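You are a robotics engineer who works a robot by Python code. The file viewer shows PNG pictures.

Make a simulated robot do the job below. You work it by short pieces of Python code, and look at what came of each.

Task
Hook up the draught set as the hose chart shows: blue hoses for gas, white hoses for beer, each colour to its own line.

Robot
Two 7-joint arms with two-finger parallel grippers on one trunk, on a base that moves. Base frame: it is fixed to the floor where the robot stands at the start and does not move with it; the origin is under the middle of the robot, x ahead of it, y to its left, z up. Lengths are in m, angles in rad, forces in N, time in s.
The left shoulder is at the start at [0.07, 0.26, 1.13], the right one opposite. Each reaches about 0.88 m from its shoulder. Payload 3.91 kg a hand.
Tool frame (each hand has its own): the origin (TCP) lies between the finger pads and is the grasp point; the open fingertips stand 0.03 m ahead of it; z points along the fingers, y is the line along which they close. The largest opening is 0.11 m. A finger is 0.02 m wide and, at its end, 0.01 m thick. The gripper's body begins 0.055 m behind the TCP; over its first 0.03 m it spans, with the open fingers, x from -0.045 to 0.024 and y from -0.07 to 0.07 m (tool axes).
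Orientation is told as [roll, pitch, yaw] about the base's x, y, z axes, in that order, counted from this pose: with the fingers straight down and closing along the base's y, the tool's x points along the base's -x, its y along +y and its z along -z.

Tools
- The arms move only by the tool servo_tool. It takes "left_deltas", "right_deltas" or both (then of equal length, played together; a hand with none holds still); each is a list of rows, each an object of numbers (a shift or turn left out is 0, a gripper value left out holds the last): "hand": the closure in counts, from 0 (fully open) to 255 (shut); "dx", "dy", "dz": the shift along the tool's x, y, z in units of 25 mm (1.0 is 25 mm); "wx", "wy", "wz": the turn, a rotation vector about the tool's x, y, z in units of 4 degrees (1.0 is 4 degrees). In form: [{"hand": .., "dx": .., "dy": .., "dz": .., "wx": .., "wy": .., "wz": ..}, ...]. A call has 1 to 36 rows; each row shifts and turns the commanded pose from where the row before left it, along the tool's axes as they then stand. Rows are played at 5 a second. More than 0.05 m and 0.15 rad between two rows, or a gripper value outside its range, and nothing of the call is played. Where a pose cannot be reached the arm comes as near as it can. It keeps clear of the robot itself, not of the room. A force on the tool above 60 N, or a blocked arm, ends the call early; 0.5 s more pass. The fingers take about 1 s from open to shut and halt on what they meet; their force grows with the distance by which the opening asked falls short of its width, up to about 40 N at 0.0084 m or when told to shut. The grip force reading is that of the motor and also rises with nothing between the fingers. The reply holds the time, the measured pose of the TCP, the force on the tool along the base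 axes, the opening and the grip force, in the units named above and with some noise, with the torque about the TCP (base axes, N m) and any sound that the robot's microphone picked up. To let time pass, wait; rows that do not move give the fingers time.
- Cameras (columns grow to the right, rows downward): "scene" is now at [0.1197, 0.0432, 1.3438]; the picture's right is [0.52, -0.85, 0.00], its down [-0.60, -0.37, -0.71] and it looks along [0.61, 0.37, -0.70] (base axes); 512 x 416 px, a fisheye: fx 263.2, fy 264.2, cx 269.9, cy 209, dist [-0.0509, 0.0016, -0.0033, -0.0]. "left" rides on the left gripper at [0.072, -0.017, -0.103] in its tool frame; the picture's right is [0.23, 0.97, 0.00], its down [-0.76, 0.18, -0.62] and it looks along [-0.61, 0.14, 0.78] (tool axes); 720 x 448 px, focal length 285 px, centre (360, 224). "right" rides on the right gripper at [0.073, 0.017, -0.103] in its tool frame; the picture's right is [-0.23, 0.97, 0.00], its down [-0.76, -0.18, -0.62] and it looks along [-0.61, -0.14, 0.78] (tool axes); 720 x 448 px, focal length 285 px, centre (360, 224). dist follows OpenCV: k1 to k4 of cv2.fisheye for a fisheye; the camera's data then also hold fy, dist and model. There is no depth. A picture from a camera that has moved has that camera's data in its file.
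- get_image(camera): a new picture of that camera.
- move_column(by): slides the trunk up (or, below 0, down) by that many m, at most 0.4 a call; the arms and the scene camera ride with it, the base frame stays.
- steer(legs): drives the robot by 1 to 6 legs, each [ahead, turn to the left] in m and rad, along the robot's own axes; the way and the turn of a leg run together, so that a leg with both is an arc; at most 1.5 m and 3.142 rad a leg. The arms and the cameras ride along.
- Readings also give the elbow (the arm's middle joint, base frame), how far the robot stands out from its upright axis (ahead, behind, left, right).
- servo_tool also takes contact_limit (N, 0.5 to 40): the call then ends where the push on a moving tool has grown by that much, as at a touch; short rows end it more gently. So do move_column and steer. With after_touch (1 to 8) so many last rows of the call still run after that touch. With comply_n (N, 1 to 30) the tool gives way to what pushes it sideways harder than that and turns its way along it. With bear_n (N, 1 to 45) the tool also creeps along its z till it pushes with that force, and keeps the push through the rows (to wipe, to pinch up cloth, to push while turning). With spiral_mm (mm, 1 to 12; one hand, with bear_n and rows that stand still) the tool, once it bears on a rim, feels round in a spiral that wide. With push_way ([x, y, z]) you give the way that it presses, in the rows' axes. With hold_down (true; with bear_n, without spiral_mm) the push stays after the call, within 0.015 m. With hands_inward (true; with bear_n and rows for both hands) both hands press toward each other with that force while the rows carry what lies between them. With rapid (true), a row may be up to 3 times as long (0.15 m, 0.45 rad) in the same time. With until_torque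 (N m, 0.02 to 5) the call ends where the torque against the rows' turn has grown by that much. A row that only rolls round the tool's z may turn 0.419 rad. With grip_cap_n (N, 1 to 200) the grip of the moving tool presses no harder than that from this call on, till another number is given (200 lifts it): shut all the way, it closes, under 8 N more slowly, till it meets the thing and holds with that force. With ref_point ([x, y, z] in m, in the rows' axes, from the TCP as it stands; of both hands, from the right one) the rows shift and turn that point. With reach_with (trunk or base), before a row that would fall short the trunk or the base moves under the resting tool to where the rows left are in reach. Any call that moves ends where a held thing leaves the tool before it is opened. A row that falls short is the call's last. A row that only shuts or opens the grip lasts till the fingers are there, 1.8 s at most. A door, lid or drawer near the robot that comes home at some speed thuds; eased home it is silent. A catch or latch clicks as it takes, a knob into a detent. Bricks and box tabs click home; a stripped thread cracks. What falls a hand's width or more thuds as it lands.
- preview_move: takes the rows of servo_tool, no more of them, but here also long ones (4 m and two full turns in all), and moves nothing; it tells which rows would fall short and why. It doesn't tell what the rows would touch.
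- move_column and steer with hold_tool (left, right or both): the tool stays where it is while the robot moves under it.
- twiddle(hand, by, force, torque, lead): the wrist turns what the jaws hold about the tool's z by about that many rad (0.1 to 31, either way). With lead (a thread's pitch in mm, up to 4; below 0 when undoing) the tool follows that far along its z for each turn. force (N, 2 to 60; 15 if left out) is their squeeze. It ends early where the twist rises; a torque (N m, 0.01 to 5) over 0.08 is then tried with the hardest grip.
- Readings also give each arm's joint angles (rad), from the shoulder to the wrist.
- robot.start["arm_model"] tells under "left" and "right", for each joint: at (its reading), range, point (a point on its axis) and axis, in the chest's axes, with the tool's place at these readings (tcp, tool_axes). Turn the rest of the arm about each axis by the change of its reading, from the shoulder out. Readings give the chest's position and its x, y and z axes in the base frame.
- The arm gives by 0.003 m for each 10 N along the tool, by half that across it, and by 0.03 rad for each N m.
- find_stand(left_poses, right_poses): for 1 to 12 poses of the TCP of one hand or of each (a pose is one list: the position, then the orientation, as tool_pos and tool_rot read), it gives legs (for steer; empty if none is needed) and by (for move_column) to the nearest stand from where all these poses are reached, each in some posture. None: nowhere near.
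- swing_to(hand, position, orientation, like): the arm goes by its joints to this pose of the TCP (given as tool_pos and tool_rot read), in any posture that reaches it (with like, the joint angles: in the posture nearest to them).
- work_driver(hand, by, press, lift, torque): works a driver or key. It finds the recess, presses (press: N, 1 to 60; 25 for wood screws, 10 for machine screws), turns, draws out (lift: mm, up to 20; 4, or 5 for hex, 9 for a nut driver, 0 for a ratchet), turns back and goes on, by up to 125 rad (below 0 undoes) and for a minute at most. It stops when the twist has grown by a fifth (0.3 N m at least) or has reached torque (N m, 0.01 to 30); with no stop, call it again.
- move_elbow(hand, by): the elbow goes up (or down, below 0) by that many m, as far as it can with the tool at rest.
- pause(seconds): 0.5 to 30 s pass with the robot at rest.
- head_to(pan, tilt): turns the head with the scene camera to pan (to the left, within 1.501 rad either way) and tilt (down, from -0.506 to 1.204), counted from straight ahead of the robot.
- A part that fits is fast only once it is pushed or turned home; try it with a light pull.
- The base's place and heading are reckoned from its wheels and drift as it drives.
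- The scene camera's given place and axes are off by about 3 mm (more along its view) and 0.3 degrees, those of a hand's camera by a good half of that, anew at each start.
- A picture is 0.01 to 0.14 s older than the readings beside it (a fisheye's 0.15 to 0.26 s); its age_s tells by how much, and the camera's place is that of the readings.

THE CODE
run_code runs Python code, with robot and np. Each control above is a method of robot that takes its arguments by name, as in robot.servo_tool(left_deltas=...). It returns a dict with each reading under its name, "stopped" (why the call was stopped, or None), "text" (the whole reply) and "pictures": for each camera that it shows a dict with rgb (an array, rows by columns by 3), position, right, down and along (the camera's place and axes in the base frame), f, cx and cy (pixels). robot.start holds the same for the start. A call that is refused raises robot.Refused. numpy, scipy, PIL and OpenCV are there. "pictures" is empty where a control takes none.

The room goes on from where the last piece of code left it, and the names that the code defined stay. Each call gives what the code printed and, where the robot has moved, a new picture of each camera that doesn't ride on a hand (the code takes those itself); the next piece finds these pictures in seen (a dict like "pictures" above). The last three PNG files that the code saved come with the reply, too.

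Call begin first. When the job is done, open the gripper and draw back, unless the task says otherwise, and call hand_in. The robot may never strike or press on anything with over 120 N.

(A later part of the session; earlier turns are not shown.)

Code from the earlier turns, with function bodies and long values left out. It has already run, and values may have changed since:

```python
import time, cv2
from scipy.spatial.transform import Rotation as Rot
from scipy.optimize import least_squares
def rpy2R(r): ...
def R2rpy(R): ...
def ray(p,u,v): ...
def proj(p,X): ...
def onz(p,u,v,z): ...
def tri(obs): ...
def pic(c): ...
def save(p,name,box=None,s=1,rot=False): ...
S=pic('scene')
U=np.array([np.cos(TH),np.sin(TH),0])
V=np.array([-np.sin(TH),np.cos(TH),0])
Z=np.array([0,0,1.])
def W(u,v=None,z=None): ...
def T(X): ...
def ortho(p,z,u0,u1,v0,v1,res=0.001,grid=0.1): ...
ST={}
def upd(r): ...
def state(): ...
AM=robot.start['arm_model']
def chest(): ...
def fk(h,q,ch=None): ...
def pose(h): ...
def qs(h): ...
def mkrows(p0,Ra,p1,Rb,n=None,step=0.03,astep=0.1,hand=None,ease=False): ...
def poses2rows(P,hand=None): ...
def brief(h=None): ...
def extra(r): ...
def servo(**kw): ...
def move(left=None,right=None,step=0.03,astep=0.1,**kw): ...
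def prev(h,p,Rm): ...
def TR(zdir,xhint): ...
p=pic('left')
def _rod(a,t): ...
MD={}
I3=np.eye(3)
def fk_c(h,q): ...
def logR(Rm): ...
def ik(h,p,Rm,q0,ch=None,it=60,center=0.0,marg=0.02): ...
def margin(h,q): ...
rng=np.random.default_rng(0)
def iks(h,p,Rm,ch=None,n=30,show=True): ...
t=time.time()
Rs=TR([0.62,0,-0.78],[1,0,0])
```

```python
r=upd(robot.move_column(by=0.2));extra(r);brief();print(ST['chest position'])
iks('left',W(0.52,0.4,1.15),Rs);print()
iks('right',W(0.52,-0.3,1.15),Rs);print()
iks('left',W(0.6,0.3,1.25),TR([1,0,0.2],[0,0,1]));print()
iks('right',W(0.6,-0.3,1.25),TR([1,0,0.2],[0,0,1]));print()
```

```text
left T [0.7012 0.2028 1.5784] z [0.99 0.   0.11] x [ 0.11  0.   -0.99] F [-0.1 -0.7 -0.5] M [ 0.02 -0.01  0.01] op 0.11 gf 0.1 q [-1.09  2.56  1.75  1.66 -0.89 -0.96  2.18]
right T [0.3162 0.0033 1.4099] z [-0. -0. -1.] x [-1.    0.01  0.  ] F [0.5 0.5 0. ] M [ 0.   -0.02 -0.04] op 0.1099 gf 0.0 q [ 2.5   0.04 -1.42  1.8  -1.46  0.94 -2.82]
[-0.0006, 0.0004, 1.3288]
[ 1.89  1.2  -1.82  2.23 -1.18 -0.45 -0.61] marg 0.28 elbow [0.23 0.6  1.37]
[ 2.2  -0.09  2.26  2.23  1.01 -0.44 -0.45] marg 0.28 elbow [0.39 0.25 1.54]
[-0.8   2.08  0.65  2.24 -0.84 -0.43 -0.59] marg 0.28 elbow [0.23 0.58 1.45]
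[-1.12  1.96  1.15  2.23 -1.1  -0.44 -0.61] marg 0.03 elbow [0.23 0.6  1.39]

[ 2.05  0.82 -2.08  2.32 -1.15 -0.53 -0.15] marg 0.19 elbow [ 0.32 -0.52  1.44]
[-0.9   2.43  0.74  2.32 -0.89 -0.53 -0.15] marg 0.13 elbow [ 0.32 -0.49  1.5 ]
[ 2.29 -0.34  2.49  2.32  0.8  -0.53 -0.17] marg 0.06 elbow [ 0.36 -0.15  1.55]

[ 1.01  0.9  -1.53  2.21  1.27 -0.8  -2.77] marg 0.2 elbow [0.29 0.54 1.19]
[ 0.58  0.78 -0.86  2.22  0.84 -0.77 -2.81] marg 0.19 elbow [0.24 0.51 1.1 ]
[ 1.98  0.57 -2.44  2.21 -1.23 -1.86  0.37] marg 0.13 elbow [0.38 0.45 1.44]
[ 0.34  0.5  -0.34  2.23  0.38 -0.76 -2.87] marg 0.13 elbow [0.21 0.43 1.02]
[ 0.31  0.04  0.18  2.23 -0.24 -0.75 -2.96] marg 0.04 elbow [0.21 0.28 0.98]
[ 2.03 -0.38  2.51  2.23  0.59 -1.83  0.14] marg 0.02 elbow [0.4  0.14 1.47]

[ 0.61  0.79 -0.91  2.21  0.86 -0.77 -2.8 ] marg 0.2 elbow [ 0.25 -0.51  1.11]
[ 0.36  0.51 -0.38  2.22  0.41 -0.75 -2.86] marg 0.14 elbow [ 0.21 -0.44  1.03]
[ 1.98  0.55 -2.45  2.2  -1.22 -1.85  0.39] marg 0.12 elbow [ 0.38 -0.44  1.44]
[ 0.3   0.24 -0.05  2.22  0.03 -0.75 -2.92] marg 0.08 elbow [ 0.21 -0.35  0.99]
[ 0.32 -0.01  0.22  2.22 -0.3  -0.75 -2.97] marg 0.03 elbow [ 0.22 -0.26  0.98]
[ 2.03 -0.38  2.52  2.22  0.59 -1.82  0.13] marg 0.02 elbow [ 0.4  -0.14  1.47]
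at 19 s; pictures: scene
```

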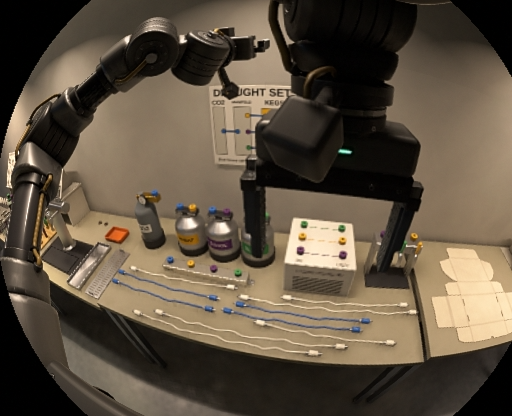

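```python
def swing(h,p,Rm,like=None):
    kw={} if like is None else dict(like=[float(x) for x in like])
    r=upd(robot.swing_to(hand=h,position=[float(x) for x in p],orientation=[float(x) for x in R2rpy(Rm)],**kw));extra(r);return r
swing('right',W(0.52,-0.3,1.2),Rs,like=[2.05,0.82,-2.08,2.3,-1.15,-0.53,-0.15])
move(left=(W(0.68,0.2,1.4),TR([1,0,-0.6],[0,0,-1])))
brief()
p=pic('left');save(p,'a.png',s=2,rot=True)
```

```text
>> None ['left hand out of reach, approached as far as the arm can: row 1 (row 1: joint 2 at its end (1 is at the shoulder); short by 0.021 m and 0.07 rad)', "left joints allow a turn about the tool's z of: [5.236, -0.873]"]
  !!  left off by 0.1769 0.645
left T [0.7016 0.2033 1.5756] z [0.99 0.   0.1 ] x [ 0.1  -0.   -0.99] F [ 0.4 -1.3 -0.7] M [ 0.   -0.03  0.03] op 0.11 gf 0.1 q [-1.09  2.56  1.75  1.66 -0.9  -0.95  2.2 ]
right T [ 0.5203 -0.2991  1.1995] z [ 0.62  0.   -0.78] x [0.78 0.   0.62] F [-0.1  0.7  1. ] M [-0.03 -0.02 -0.03] op 0.1099 gf 0.1 q [ 2.19  0.81 -2.06  2.32 -1.19 -0.37 -0.13]
at 23 s; pictures: scene, a.png
```

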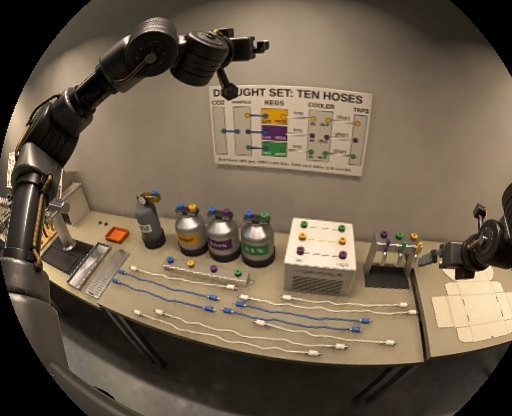

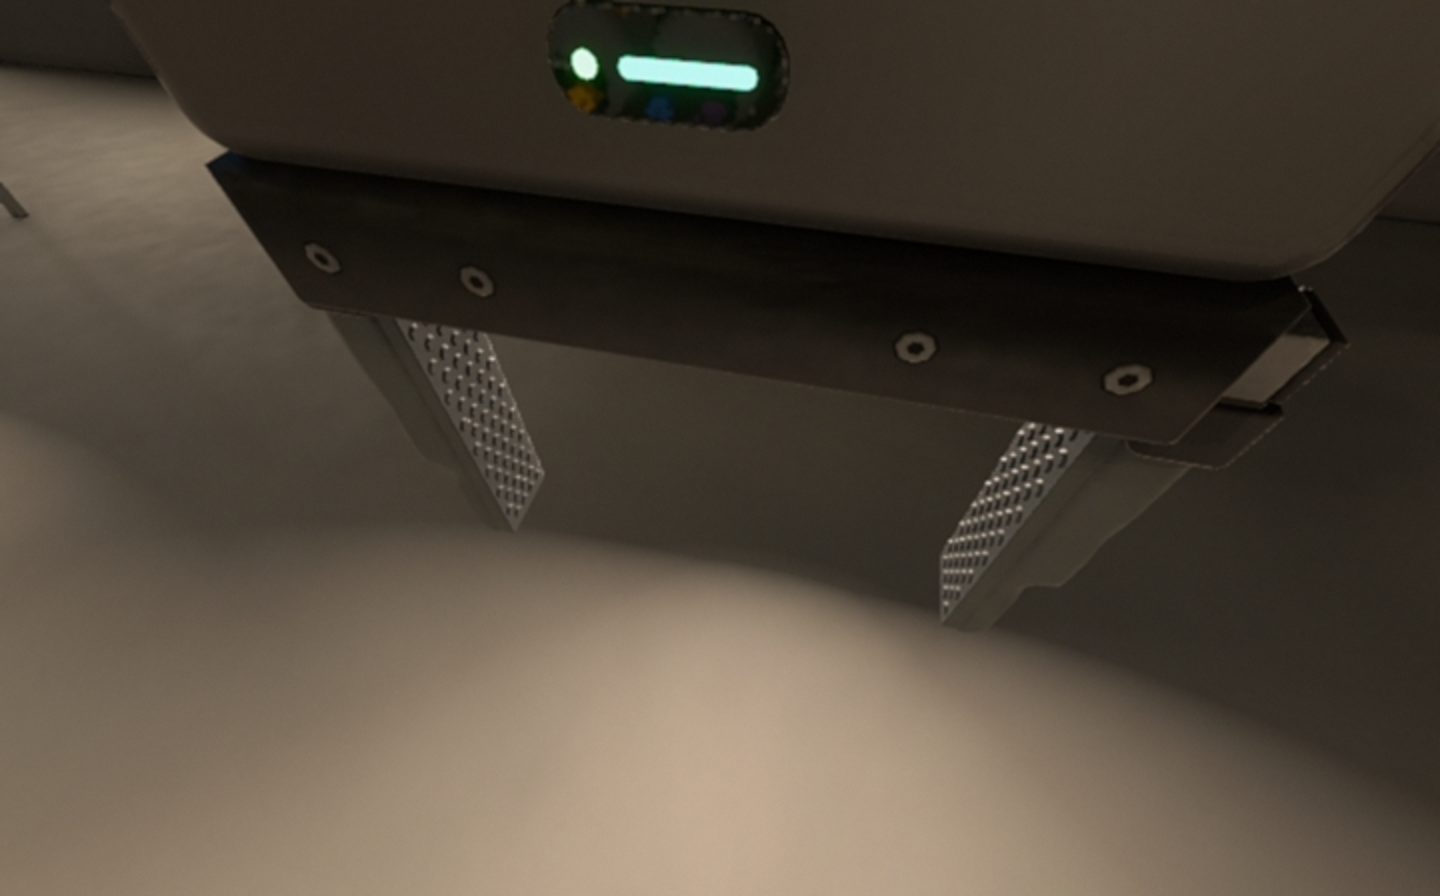

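```python
Rc_=TR([1,0,-0.5],[0,0,-1])
o=iks('left',W(0.66,0.25,1.4),Rc_)
swing('left',W(0.55,0.4,1.4),Rs,like=[2.3,1.0,-1.9,2.1,-1.2,0.2,-0.5])
brief()
```

```text
[ 2.24  0.66 -1.81  1.86 -1.17 -0.48  2.73] marg 0.27 elbow [0.33 0.47 1.52]
[ 1.11  0.11 -0.2   1.92  0.31 -1.91 -0.09] marg 0.09 elbow [0.42 0.29 1.19]
[ 1.11 -0.14  0.2   1.92 -0.43 -1.92  0.2 ] marg 0.09 elbow [0.42 0.21 1.19]
[ 1.16  0.23 -0.4   1.91  0.67 -1.94 -0.23] marg 0.07 elbow [0.42 0.33 1.21]
[-0.78  2.52  1.13  1.88 -1.04 -0.43  2.77] marg 0.04 elbow [0.31 0.46 1.55]
left T [0.5496 0.4002 1.4012] z [ 0.62 -0.   -0.78] x [ 0.78 -0.    0.62] F [0.4 1.2 0.7] M [-0.03  0.01  0.  ] op 0.11 gf 0.2 q [ 2.68  0.9  -2.18  1.87 -1.25  0.18 -0.65]
right T [ 0.5196 -0.2995  1.1993] z [ 0.62  0.   -0.78] x [0.78 0.   0.62] F [ 1.   0.3 -0.9] M [-0.02 -0.02 -0.01] op 0.1099 gf 0.2 q [ 2.19  0.81 -2.07  2.33 -1.18 -0.39 -0.13]
at 31 s; pictures: scene
```

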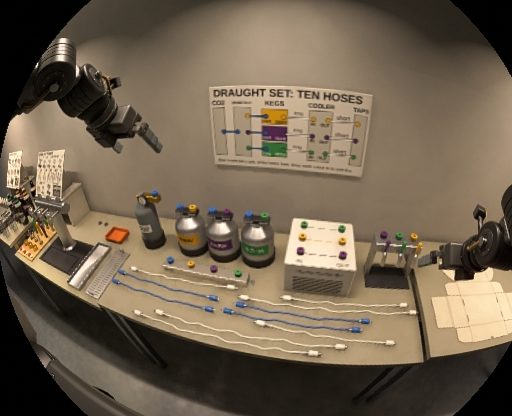

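```python
swing('left',W(0.68,0.22,1.36),Rc_,like=[2.24,0.66,-1.81,1.86,-1.17,-0.48,2.73])
p=pic('left')
# rectify on the wall plane
def wallview(p,u,v0,v1,z0,z1,res):
    zs=np.arange(z1,z0,-res);vs=np.arange(v1,v0,-res);zz,vv=np.meshgrid(zs,vs,indexing='ij')
    X=u*U+vv[...,None]*V+zz[...,None]*Z;q=proj(p,X).astype(np.float32)
    return cv2.remap(p['rgb'],q[...,0],q[...,1],cv2.INTER_CUBIC)
save(wallview(p,1.08,-0.25,0.55,1.05,1.55,0.0006),'a.png')
```

```text
at 35 s; pictures: scene, a.png
```

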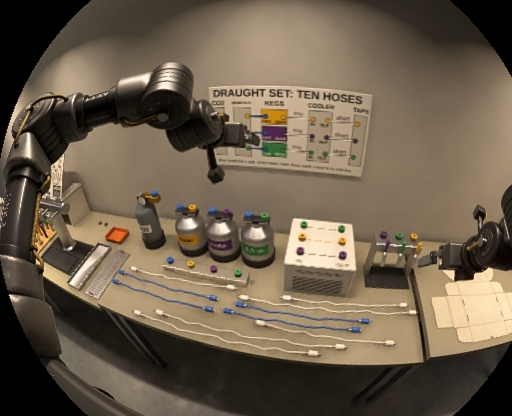

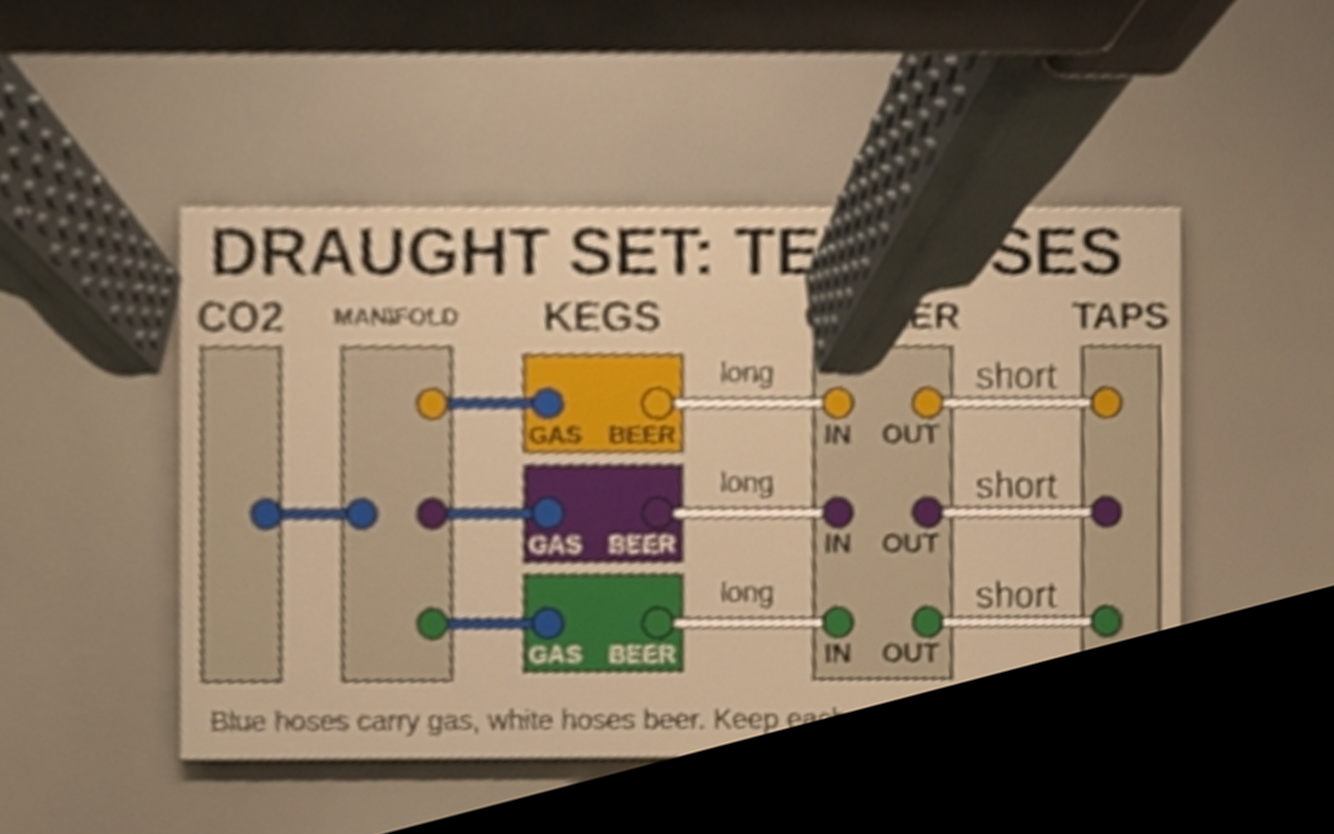

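```python
Rv=TR([0.8,0,-0.6],[0,0,1])
swing('left',W(0.62,0.42,1.2),Rv,like=[2.0,1.0,-1.9,2.1,-1.2,-0.4,-0.5])
move(left=(W(0.76,0.42,1.1),Rv),right=(W(0.76,-0.15,1.1),Rv))
brief()
VW={}
VW['L1']=pic('left');VW['R1']=pic('right')
save(VW['L1'],'a.png',s=2);save(VW['R1'],'b.png',s=2)
```

```text
>> None ["left joints allow a turn about the tool's z of: [2.094, -6.283]", "right joints allow a turn about the tool's z of: [6.283, -2.793]"]
  !!  right off by 0.0039 0.007
left T [0.7598 0.4204 1.0999] z [ 0.8 -0.  -0.6] x [0.6 0.  0.8] F [ 0.1  0.2 -0.2] M [ 0.02 -0.01  0.01] op 0.11 gf 0.1 q [ 1.56  0.86 -1.82  1.35 -0.47 -0.36 -1.21]
right T [ 0.7625 -0.1527  1.1012] z [ 0.8 -0.  -0.6] x [ 0.6  -0.01  0.8 ] F [0.6 0.1 0.2] M [0.03 0.02 0.01] op 0.1099 gf 0.0 q [ 1.71  0.28 -2.07  1.36 -0.7  -0.59 -0.56]
at 43 s; pictures: scene, a.png, b.png
```

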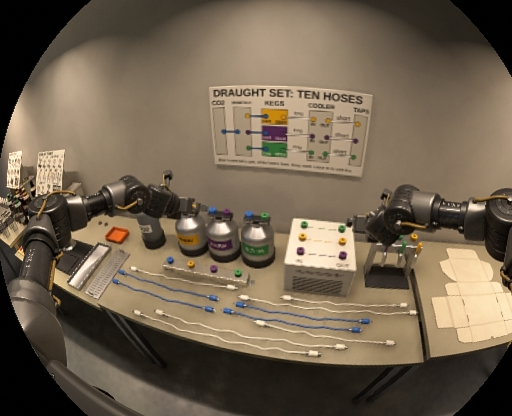

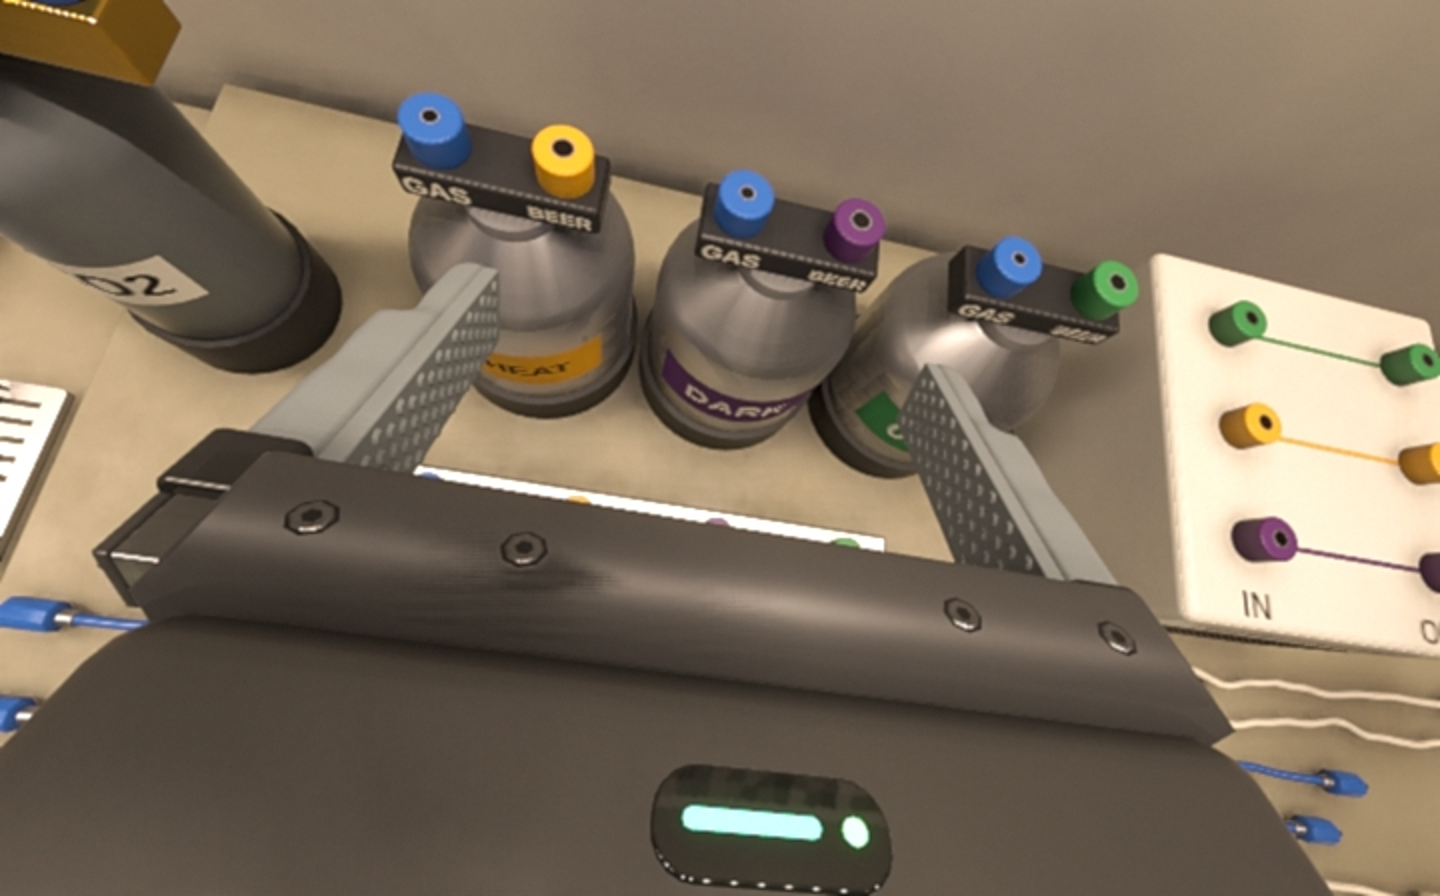

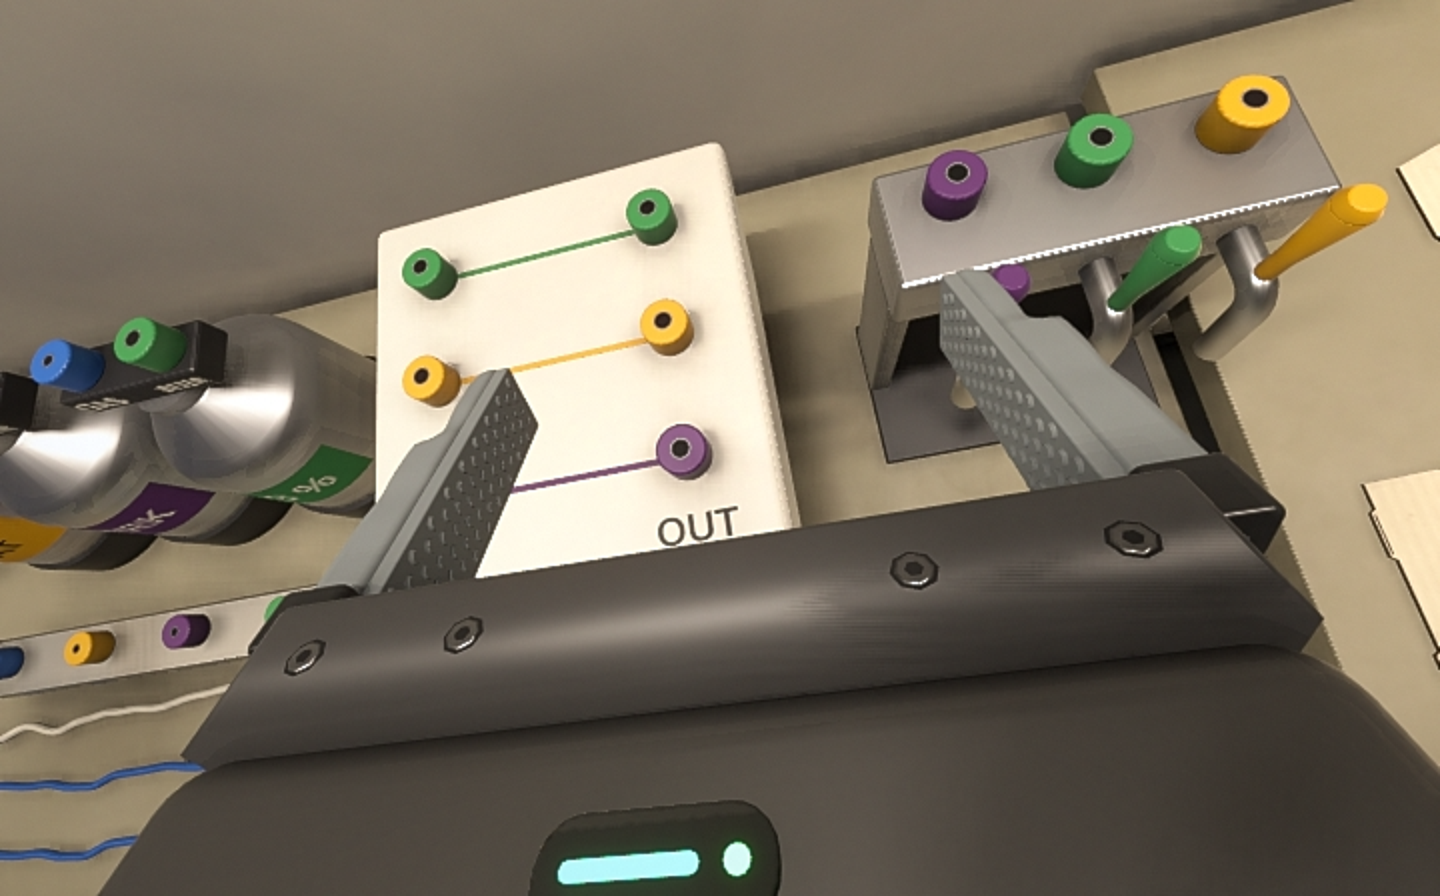

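```python
def snap(h,name=None):
    p=pic(h);p['hand']=h;p['tool']=pose(h);p['base']=list(ST['robot x, y, heading'])
    if name:VW[name]=p
    return p
snap('left','L1');snap('right','R1')
def TRy(yaw,pitch):
    # tool points along azimuth yaw (table frame), pitch below the horizontal; camera on top
    z=np.array([np.cos(yaw)*np.cos(pitch),np.sin(yaw)*np.cos(pitch),-np.sin(pitch)])
    x=np.array([np.cos(yaw)*np.sin(pitch),np.sin(yaw)*np.sin(pitch),np.cos(pitch)])
    return TR(z,x)
seq=[((0.72,0.55,1.13,0.3,0.6),(0.76,-0.28,1.12,-0.2,0.6)),
     ((0.74,0.26,1.12,-0.3,0.65),(0.74,-0.05,1.08,0.3,0.65)),
     ((0.62,0.45,0.98,0.0,0.8),(0.60,-0.05,1.0,0.6,0.6)),
     ((0.60,0.30,0.88,0.0,0.8),(0.60,-0.18,0.88,0.0,0.8))]
for i,(a,b) in enumerate(seq):
    move(left=(W(a[:3]),TRy(*a[3:])),right=(W(b[:3]),TRy(*b[3:])))
    upd(robot.pause(seconds=0.5))
    snap('left',f'L{i+2}');snap('right',f'R{i+2}')
brief()
save(np.vstack([np.hstack([VW[f'L{i}']['rgb'],VW[f'R{i}']['rgb']]) for i in (2,3,4)]),'a.png')
save(VW['L5'],'b.png',s=2);save(VW['R5'],'c.png',s=2)
```

```text
>> None ["left joints allow a turn about the tool's z of: [2.269, -6.283]", "right joints allow a turn about the tool's z of: [6.283, -2.793]"]
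  !!  left off by 0.0034 0.003
  >> None ["left joints allow a turn about the tool's z of: [2.094, -6.283]", "right joints allow a turn about the tool's z of: [5.934, -2.618]"]
  !!  left off by 0.0038 0.006
  >> None ["left joints allow a turn about the tool's z of: [1.92, -4.538]", "right joints allow a turn about the tool's z of: [5.76, -1.92]"]
  >> None ["left joints allow a turn about the tool's z of: [2.269, -6.283]", "right joints allow a turn about the tool's z of: [5.236, -2.793]"]
  !!  left off by 0.0039 0.006
left T [0.6024 0.3007 0.8831] z [ 0.69 -0.   -0.72] x [ 0.72 -0.    0.69] F [-0.1 -0.1 -1.4] M [ 0.    0.   -0.01] op 0.11 gf 0.1 q [ 1.14  0.8  -1.85  1.68 -0.24 -0.82 -1.19]
right T [ 0.6007 -0.1803  0.8796] z [ 0.7  -0.   -0.72] x [0.72 0.   0.7 ] F [-0.3  0.2  0.7] M [-0.03  0.02  0.01] op 0.1099 gf 0.1 q [ 1.25  0.46 -2.01  1.64 -0.47 -0.97 -0.78]
at 55 s; pictures: scene, a.png, b.png, c.png
```

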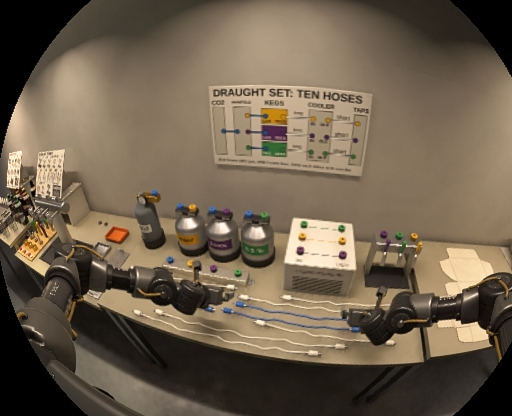

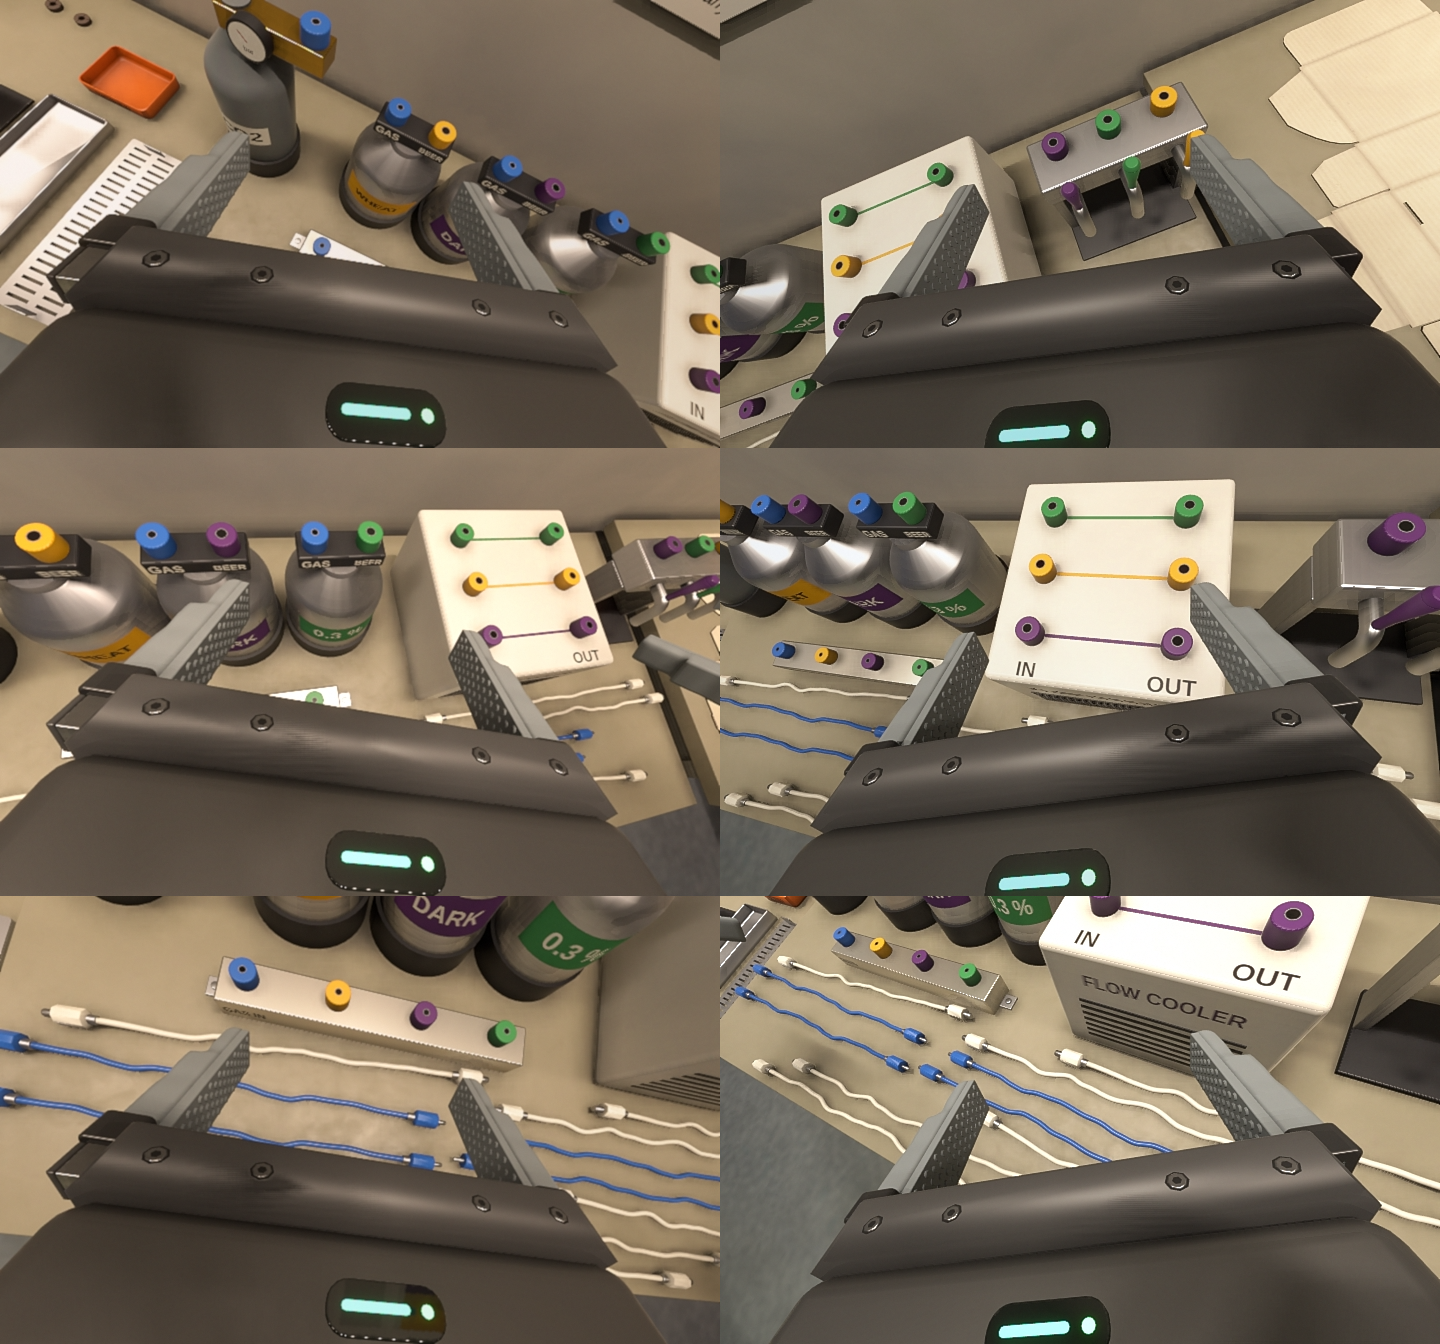

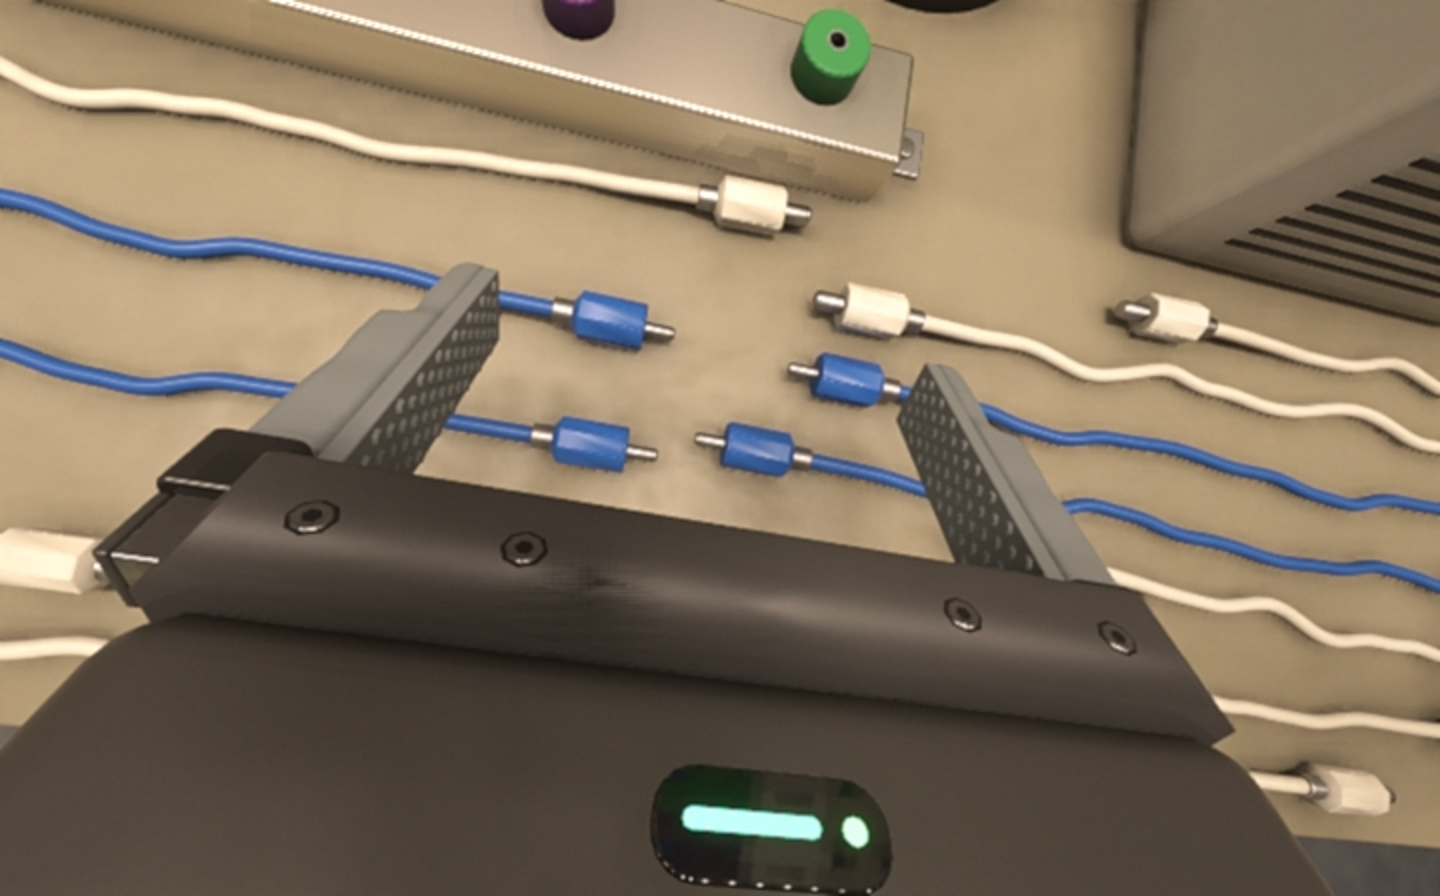

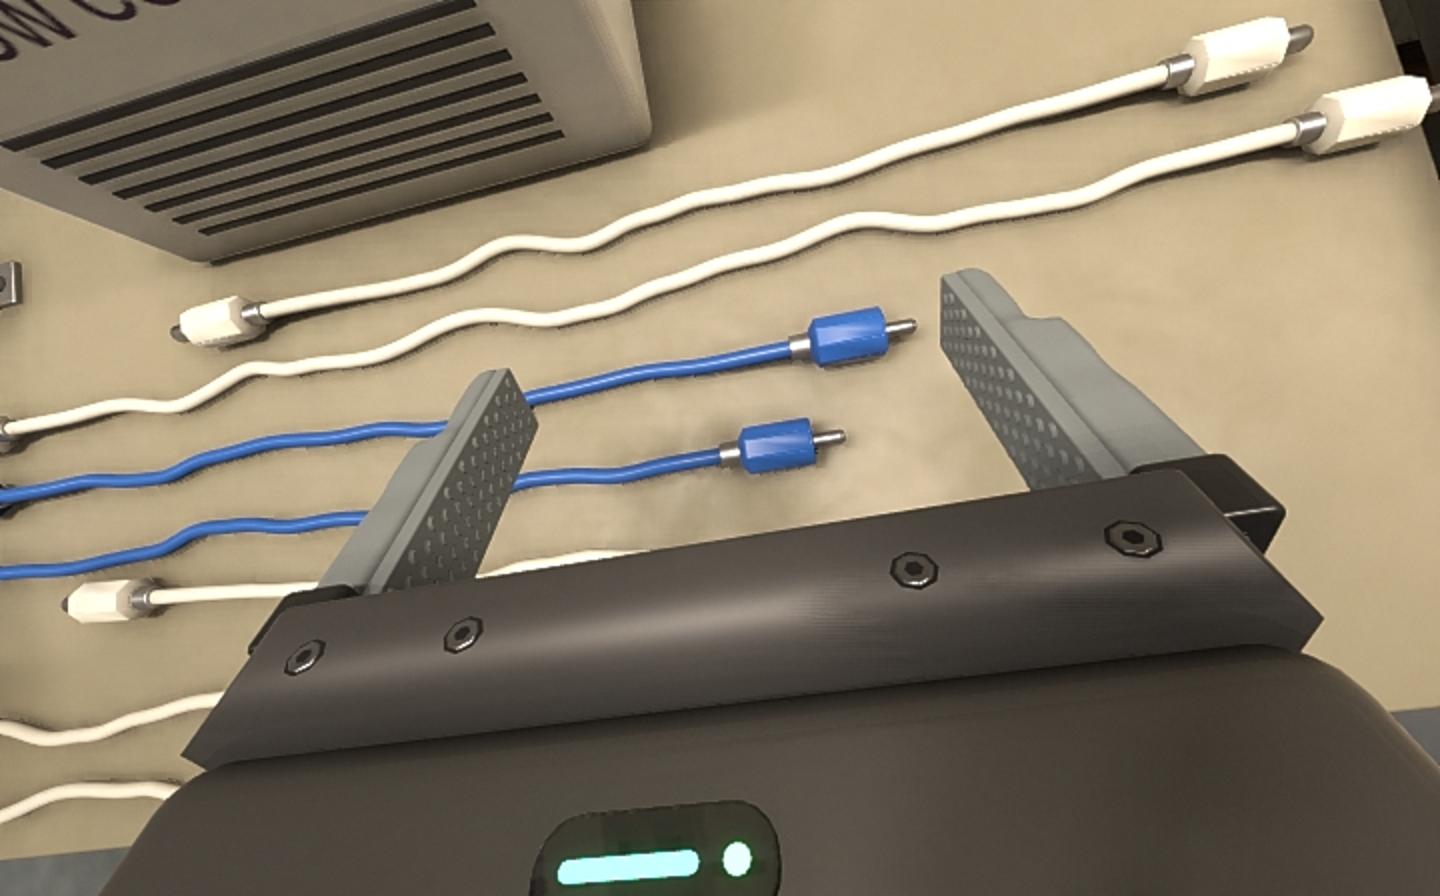

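```python
man={'L1':dict(gY=(429,116),bY=(563,148),gP=(747,192),bP=(862,220),gG=(1018,259),bG=(1118,282),iG=(1252,317),iY=(1266,422),iP=(1281,540)),
'R1':dict(iG=(420,267),iY=(422,375),oG=(647,207),oY=(663,320),oP=(680,448),tP=(957,173),tG=(1101,136),tY=(1255,98),gG=(48,360),bG=(132,338),mY=(76,648),mP=(174,631))}
man={k:{n:(u/2-.25,v/2-.25) for n,(u,v) in d.items()} for k,d in man.items()}
man['L2']=dict(co=(314,18),gY=(399,104),bY=(446,131),gP=(511,165),bP=(556,188),mB=(321,245))
man['L4']=dict(mB=(240,71),mY=(338,96),mP=(427,115),mG=(506,135))
man['L5']=dict(mG=(419,20))
man['R2']=dict(tP=(335,142),tG=(388,120),tY=(444,96),oG=(217,171),iG=(118,213))
man['R3']=dict(iG=(333,60),oG=(470,58),iY=(321,116),oY=(465,122),iP=(308,181),oP=(458,193),tP=(685,79))
SK={}
for n in sorted({n for d in man.values() for n in d}):
    ob=[(VW[k],*d[n]) for k,d in man.items() if n in d]
    if n=='co': ob.append((S,382/2.5,245/2.5))
    X,e=tri(ob);SK[n]=X;print(n,T(X),np.abs(e).max())
def patch(p,X,half=0.02,res=0.00025):
    a=np.arange(half,-half-1e-9,-res);uu,vv=np.meshgrid(a,a,indexing='ij')
    q=proj(p,X+uu[...,None]*U+vv[...,None]*V).astype(np.float32)
    return cv2.remap(p['rgb'],q[...,0],q[...,1],cv2.INTER_CUBIC),uu,vv
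def hole(p,X,search=0.004):
    c=proj(p,X)
    if not(6<c[0]<714 and 6<c[1]<442) or (X-p['position'])@p['along']<0.03: return None
    im,uu,vv=patch(p,X);f=im.astype(np.float32)
    r=np.hypot(uu,vv);col=np.median(f[(r>0.007)&(r<0.0105)],axis=0)
    ch=col-col.mean()
    if np.linalg.norm(ch)<18: return None
    g=(f@ch)/(col@ch)
    n=44;rt=r[80-n:81+n,80-n:81+n];mask=(rt<0.0105).astype(np.float32)
    best=None
    for r0 in(0.0038,0.0045,0.0052):
        t=1/(1+np.exp(-(rt-r0)/0.0005));t=(t-(t*mask).sum()/mask.sum())*mask
        num=cv2.matchTemplate(g.astype(np.float32),t.astype(np.float32),cv2.TM_CCORR)
        s1=cv2.matchTemplate(g.astype(np.float32),mask,cv2.TM_CCORR);s2=cv2.matchTemplate((g*g).astype(np.float32),mask,cv2.TM_CCORR)
        sc=num/np.sqrt(np.maximum(s2-s1**2/mask.sum(),1e-6))/np.linalg.norm(t)
        sc[r[n:-n,n:-n]>search]=-1
        i,j=np.unravel_index(sc.argmax(),sc.shape)
        if best is None or sc[i,j]>best[0]:best=(sc[i,j],i,j,r0)
    s,i,j,r0=best
    if s<0.8:return None
    Y=X+uu[i+n,j+n]*U+vv[i+n,j+n]*V
    return proj(p,Y),s,r0,Y
OBS=[]
for k,p in VW.items():
    for n,X in SK.items():
        h=hole(p,X)
        if h: OBS.append((k,n,h[0]))
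print(len(OBS),{n:sum(o[1]==n for o in OBS) for n in SK})
for n in SK:
    ob=[(VW[k],*c) for k,m,c in OBS if m==n]
    if len(ob)>1: X,e=tri(ob);print(n,T(X),np.abs(e).max())
```

```text
bG [0.9171 0.1963 0.9843] 0.2
bP [0.9201 0.3428 0.9789] 0.3
bY [0.9174 0.4949 0.9803] 0.2
co [0.9104 0.665  1.0398] 2.2
gG [0.9165 0.2566 0.984 ] 0.2
gP [0.922  0.4039 0.9759] 0.3
gY [0.9226 0.5586 0.9756] 1.8
iG [0.9536 0.0451 0.9372] 1.3
iP [0.8033 0.043  0.9377] 0.4
iY [0.8788 0.0444 0.9384] 0.6
mB [0.7648 0.5702 0.8148] 0.8
mG [0.7669 0.2694 0.8121] 0.2
mP [0.7655 0.369  0.8163] 0.3
mY [0.7639 0.4687 0.8162] 0.7
oG [ 0.9556 -0.1053  0.9357] 1.1
oP [ 0.8027 -0.1065  0.9421] 0.3
oY [ 0.8763 -0.1064  0.9421] 0.3
tG [ 0.9055 -0.3313  0.9668] 0.8
tP [ 0.9076 -0.2676  0.9637] 0.8
tY [ 0.9055 -0.396   0.9676] 0.4
69 {'bG': 5, 'bP': 3, 'bY': 3, 'co': 1, 'gG': 5, 'gP': 2, 'gY': 2, 'iG': 6, 'iP': 3, 'iY': 5, 'mB': 3, 'mG': 5, 'mP': 4, 'mY': 3, 'oG': 5, 'oP': 3, 'oY': 2, 'tG': 3, 'tP': 4, 'tY': 2}
bG [0.9179 0.1969 0.9836] 1.0
bP [0.9172 0.3457 0.9825] 0.7
bY [0.9161 0.4957 0.9826] 1.3
gG [0.9173 0.2568 0.9838] 0.7
gP [0.9199 0.4043 0.9789] 0.1
gY [0.9185 0.5563 0.9788] 0.1
iG [0.9546 0.0466 0.9377] 1.1
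iP [0.8047 0.0451 0.9378] 1.2
iY [0.8793 0.0461 0.9379] 1.3
mB [0.7643 0.5688 0.8158] 1.6
mG [0.7667 0.2699 0.8133] 1.2
mP [0.7655 0.3697 0.8152] 0.4
mY [0.7645 0.4686 0.8165] 0.7
oG [ 0.9559 -0.1042  0.9369] 1.2
oP [ 0.804  -0.106   0.9385] 0.8
oY [ 0.8785 -0.1053  0.9398] 0.5
tG [ 0.9082 -0.3317  0.9652] 1.0
tP [ 0.9076 -0.2661  0.9655] 1.5
tY [ 0.9055 -0.3954  0.9683] 0.1
at 55 s; pictures: none, as the robot has not moved
```

```python
def extra(r):
    ks=('t:','left_','right_','trunk travel','robot x','stands out','chest ','head pan','left joints allow','right joints allow')
    e=[l for l in r['text'].split('\n') if l and not l.startswith(ks)]
    if e or r['stopped']: print('  >>',r['stopped'],e)
move(left=(W(0.58,0.35,1.05),TRy(0,0.8)),right=(W(0.58,-0.18,1.05),TRy(0,0.8)))
seq=[((0.70,0.42,1.10,-0.7,0.7),(0.66,-0.22,1.08,0.7,0.5)),
     ((0.80,0.22,1.10,-0.5,0.45),(0.78,-0.16,1.06,0.9,0.5)),
     ((0.78,0.30,1.08,0.3,0.4),(0.78,-0.20,1.10,-0.6,0.6)),
     ((0.74,0.55,1.13,0.4,0.35),(0.76,0.10,1.08,0.6,0.45)),
     ((0.66,0.45,0.92,-0.6,0.6),(0.62,0.10,1.0,1.0,0.6)),]
for i,(a,b) in enumerate(seq):
    move(left=(W(a[:3]),TRy(*a[3:])),right=(W(b[:3]),TRy(*b[3:])))
    upd(robot.pause(seconds=0.5))
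    snap('left',f'L{i+6}');snap('right',f'R{i+6}')
brief()
for k,p in VW.items():
    tp,tR=p['tool'];print(k,tR.T@(p['position']-tp),tR.T@p['along'])
```

```text
!!  right off by 0.0041 0.008
left T [0.6589 0.4504 0.9213] z [ 0.68 -0.47 -0.56] x [ 0.46 -0.32  0.83] F [0.3 0.1 0.4] M [0.01 0.01 0.02] op 0.11 gf 0.1 q [ 1.07  0.98 -1.72  1.13 -0.02  0.35 -1.84]
right T [0.6186 0.1001 0.9996] z [ 0.45  0.69 -0.56] x [0.31 0.47 0.83] F [-0.3 -0.3  0.3] M [ 0.    0.01 -0.01] op 0.1099 gf 0.1 q [ 1.41  0.14 -2.    1.42 -0.13 -0.29 -1.48]
L1 [ 0.0719 -0.0157 -0.1031] [-0.6062  0.1442  0.7821]
R1 [ 0.0713  0.0163 -0.1041] [-0.6068 -0.1413  0.7821]
L2 [ 0.0725 -0.0161 -0.1035] [-0.6055  0.1425  0.7829]
R2 [ 0.0723  0.0169 -0.1035] [-0.6091 -0.1442  0.7799]
L3 [ 0.0722 -0.0175 -0.1031] [-0.6073  0.142   0.7816]
R3 [ 0.0731  0.0178 -0.1043] [-0.6051 -0.1433  0.7831]
L4 [ 0.0746 -0.0164 -0.1038] [-0.6083  0.1414  0.781 ]
R4 [ 0.0714  0.0167 -0.1014] [-0.6068 -0.1427  0.7819]
L5 [ 0.0727 -0.0163 -0.1024] [-0.6082  0.141   0.7812]
R5 [ 0.0725  0.0167 -0.1026] [-0.6081 -0.1416  0.7812]
L6 [ 0.0719 -0.0155 -0.1026] [-0.6083  0.1424  0.7809]
R6 [ 0.0733  0.018  -0.1028] [-0.6075 -0.1407  0.7818]
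L7 [ 0.073  -0.0155 -0.103 ] [-0.6082  0.1401  0.7814]
R7 [ 0.0712  0.0179 -0.1038] [-0.607  -0.1426  0.7818]
L8 [ 0.0732 -0.015  -0.1051] [-0.6083  0.1417  0.781 ]
R8 [ 0.0709  0.017  -0.1026] [-0.605  -0.1421  0.7834]
L9 [ 0.072  -0.0192 -0.1036] [-0.6064  0.1412  0.7825]
R9 [ 0.0711  0.0165 -0.1023] [-0.6084 -0.1397  0.7813]
L10 [ 0.0731 -0.0176 -0.1033] [-0.6074  0.1425  0.7815]
R10 [ 0.0719  0.0176 -0.1045] [-0.6062 -0.1428  0.7824]
at 75 s; pictures: scene
```

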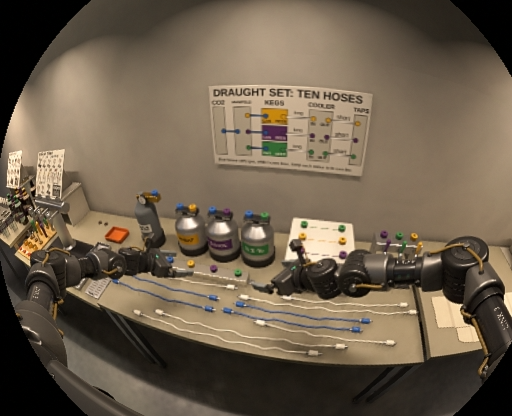

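```python
for i in range(6):
    upd(robot.pause(seconds=0.5));p=pic('left');q=pic('left')
    h=hole(p,SK['mG']);h2=hole(q,SK['mG'])
    print(ST['left_tool_pos'],ST['left_tool_rot'],ST['chest position'],ST['robot x, y, heading'],p['position'],q['position'],h and h[0].round(1),h2 and h2[0].round(1))
```

```text
[0.4883, 0.6314, 0.9212] [0.002, 0.978, 2.852] [0.0007, 0.0005, 1.328] [0.0045, -0.0007, 0.307] [0.4504 0.6612 1.0396] [0.4504 0.6612 1.0396] [443.8  89.9] [443.8  89.9]
[0.4883, 0.6314, 0.9211] [0.004, 0.978, 2.852] [0.0007, 0.0005, 1.328] [0.0045, -0.0007, 0.307] [0.4504 0.6612 1.0395] [0.4504 0.6612 1.0395] [443.6  89.8] [443.6  89.8]
[0.4883, 0.6314, 0.9212] [0.004, 0.978, 2.852] [0.0007, 0.0005, 1.328] [0.0045, -0.0007, 0.307] [0.4504 0.6612 1.0395] [0.4504 0.6612 1.0395] [443.6  89.9] [443.6  89.9]
[0.4883, 0.6314, 0.9212] [0.002, 0.978, 2.852] [0.0007, 0.0005, 1.328] [0.0045, -0.0007, 0.307] [0.4504 0.6613 1.0395] [0.4504 0.6613 1.0395] [443.7  89.9] [443.7  89.9]
[0.4883, 0.6314, 0.9212] [0.002, 0.978, 2.852] [0.0007, 0.0005, 1.328] [0.0045, -0.0007, 0.307] [0.4504 0.6613 1.0395] [0.4504 0.6613 1.0395] [443.7  89.9] [443.7  89.9]
[0.4883, 0.6314, 0.9212] [0.002, 0.978, 2.852] [0.0007, 0.0005, 1.328] [0.0045, -0.0007, 0.307] [0.4504 0.6613 1.0395] [0.4504 0.6613 1.0395] [443.7  89.9] [443.7  89.9]
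at 78 s; pictures: scene
```

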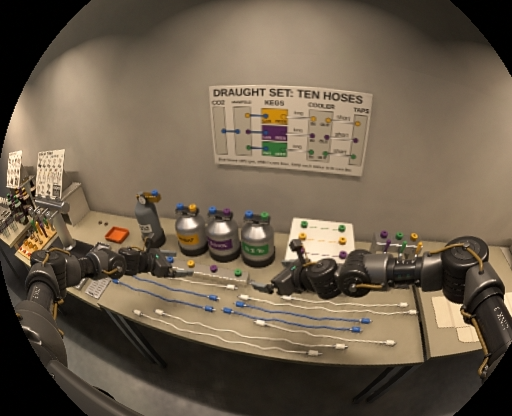

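```python
SK['co']=W(0.913,0.665,1.04)
def detect(keys,SKd,search=0.005):
    O=[]
    for k in keys:
        for n,X in SKd.items():
            h=hole(VW[k],X,search)
            if h: O.append((k,n,h[0]))
    return O
OBS=detect(VW.keys(),SK,0.006)
print(len(OBS),{n:sum(o[1]==n for o in OBS) for n in SK})
names=list(SK)
MOUNT={}
for h in('left','right'):
    ps=[p for p in VW.values() if p['hand']==h]
    MOUNT[h]=(np.mean([p['tool'][1].T@(p['position']-p['tool'][0]) for p in ps],0),Rot.from_matrix([p['tool'][1].T@np.stack([p['right'],p['down'],p['along']],1) for p in ps]).mean().as_matrix())
def corr(p,c,mode='cam'):
    if mode=='cam':
        Rc=np.stack([p['right'],p['down'],p['along']],1);o=np.array(p['position'])
    else:
        tp,tR=p['tool'];o=tp+tR@MOUNT[p['hand']][0];Rc=tR@MOUNT[p['hand']][1]
    q=dict(p);R2=Rc@Rot.from_rotvec(c[3:6]).as_matrix()
    q.update(position=o+Rc@c[:3],right=R2[:,0],down=R2[:,1],along=R2[:,2],f=p['f']*(1+c[6]));return q
def ba(mode):
    def res(x):
        cs={'left':x[:7],'right':x[7:14]};P=x[14:].reshape(-1,3)
        Q={k:corr(p,cs[p['hand']],mode) for k,p in VW.items()}
        e=[proj(Q[k],P[names.index(n)])-c for k,n,c in OBS]
        return np.r_[np.concatenate(e),x[:14]/np.tile([.003]*3+[.005]*3+[.002],2)*0.3]
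    s=least_squares(res,np.r_[np.zeros(14),np.concatenate([SK[n] for n in names])],loss='soft_l1',f_scale=0.5,x_scale=0.001)
    print(mode,'rms',np.sqrt(np.mean(s.fun[:-14]**2)),'\n',s.x[:7],'\n',s.x[7:14]);return s
s1=ba('cam');s2=ba('tool')
for i,n in enumerate(names): print(n,T(s1.x[14+3*i:17+3*i]),T(s2.x[14+3*i:17+3*i]))
```

```text
139 {'bG': 8, 'bP': 8, 'bY': 7, 'co': 0, 'gG': 8, 'gP': 6, 'gY': 5, 'iG': 12, 'iP': 7, 'iY': 9, 'mB': 5, 'mG': 11, 'mP': 9, 'mY': 8, 'oG': 9, 'oP': 5, 'oY': 5, 'tG': 6, 'tP': 8, 'tY': 3}
cam rms 0.5989572253455945 
 [0.0004 0.0019 0.0003 0.0042 0.002  0.0007 0.0029] 
 [-0.0003 -0.0007  0.0024  0.0008  0.003  -0.0008 -0.0019]
tool rms 0.6357872351034036 
 [ 0.0024  0.0005 -0.0007  0.0001  0.0005  0.0011  0.0016] 
 [-0.0015 -0.0006  0.002  -0.001   0.007  -0.001  -0.0112]
bG [0.9181 0.1948 0.9822] [0.9175 0.1939 0.9838]
bP [0.9177 0.3443 0.9809] [0.9165 0.3437 0.9839]
bY [0.9164 0.4947 0.9808] [0.9152 0.4933 0.9843]
co [0.8852 0.665  1.0263] [0.9257 0.7307 1.1665]
gG [0.9175 0.2547 0.9821] [0.9172 0.254  0.9837]
gP [0.9167 0.4043 0.9816] [0.9167 0.4038 0.9831]
gY [0.9158 0.5545 0.9806] [0.9161 0.5537 0.9828]
iG [0.9544 0.0447 0.9371] [0.954  0.0448 0.9385]
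iP [0.8045 0.0436 0.9378] [0.8039 0.0435 0.9392]
iY [0.8791 0.0438 0.9378] [0.8789 0.0441 0.9387]
mB [0.766  0.5682 0.8116] [0.7642 0.5661 0.8141]
mG [0.7675 0.2684 0.8119] [0.7666 0.2672 0.8135]
mP [0.7667 0.3682 0.8124] [0.7659 0.367  0.8138]
mY [0.7656 0.4676 0.8131] [0.7644 0.466  0.8149]
oG [ 0.9548 -0.1053  0.9379] [ 0.9553 -0.1054  0.9381]
oP [ 0.8053 -0.106   0.9361] [ 0.804  -0.1068  0.9395]
oY [ 0.8803 -0.1056  0.9375] [ 0.8796 -0.1055  0.9382]
tG [ 0.9072 -0.3306  0.9669] [ 0.9071 -0.332   0.9677]
tP [ 0.9069 -0.2656  0.9667] [ 0.9066 -0.2664  0.9676]
tY [ 0.9075 -0.3964  0.9665] [ 0.9079 -0.3983  0.9679]
at 78 s; pictures: none, as the robot has not moved
```

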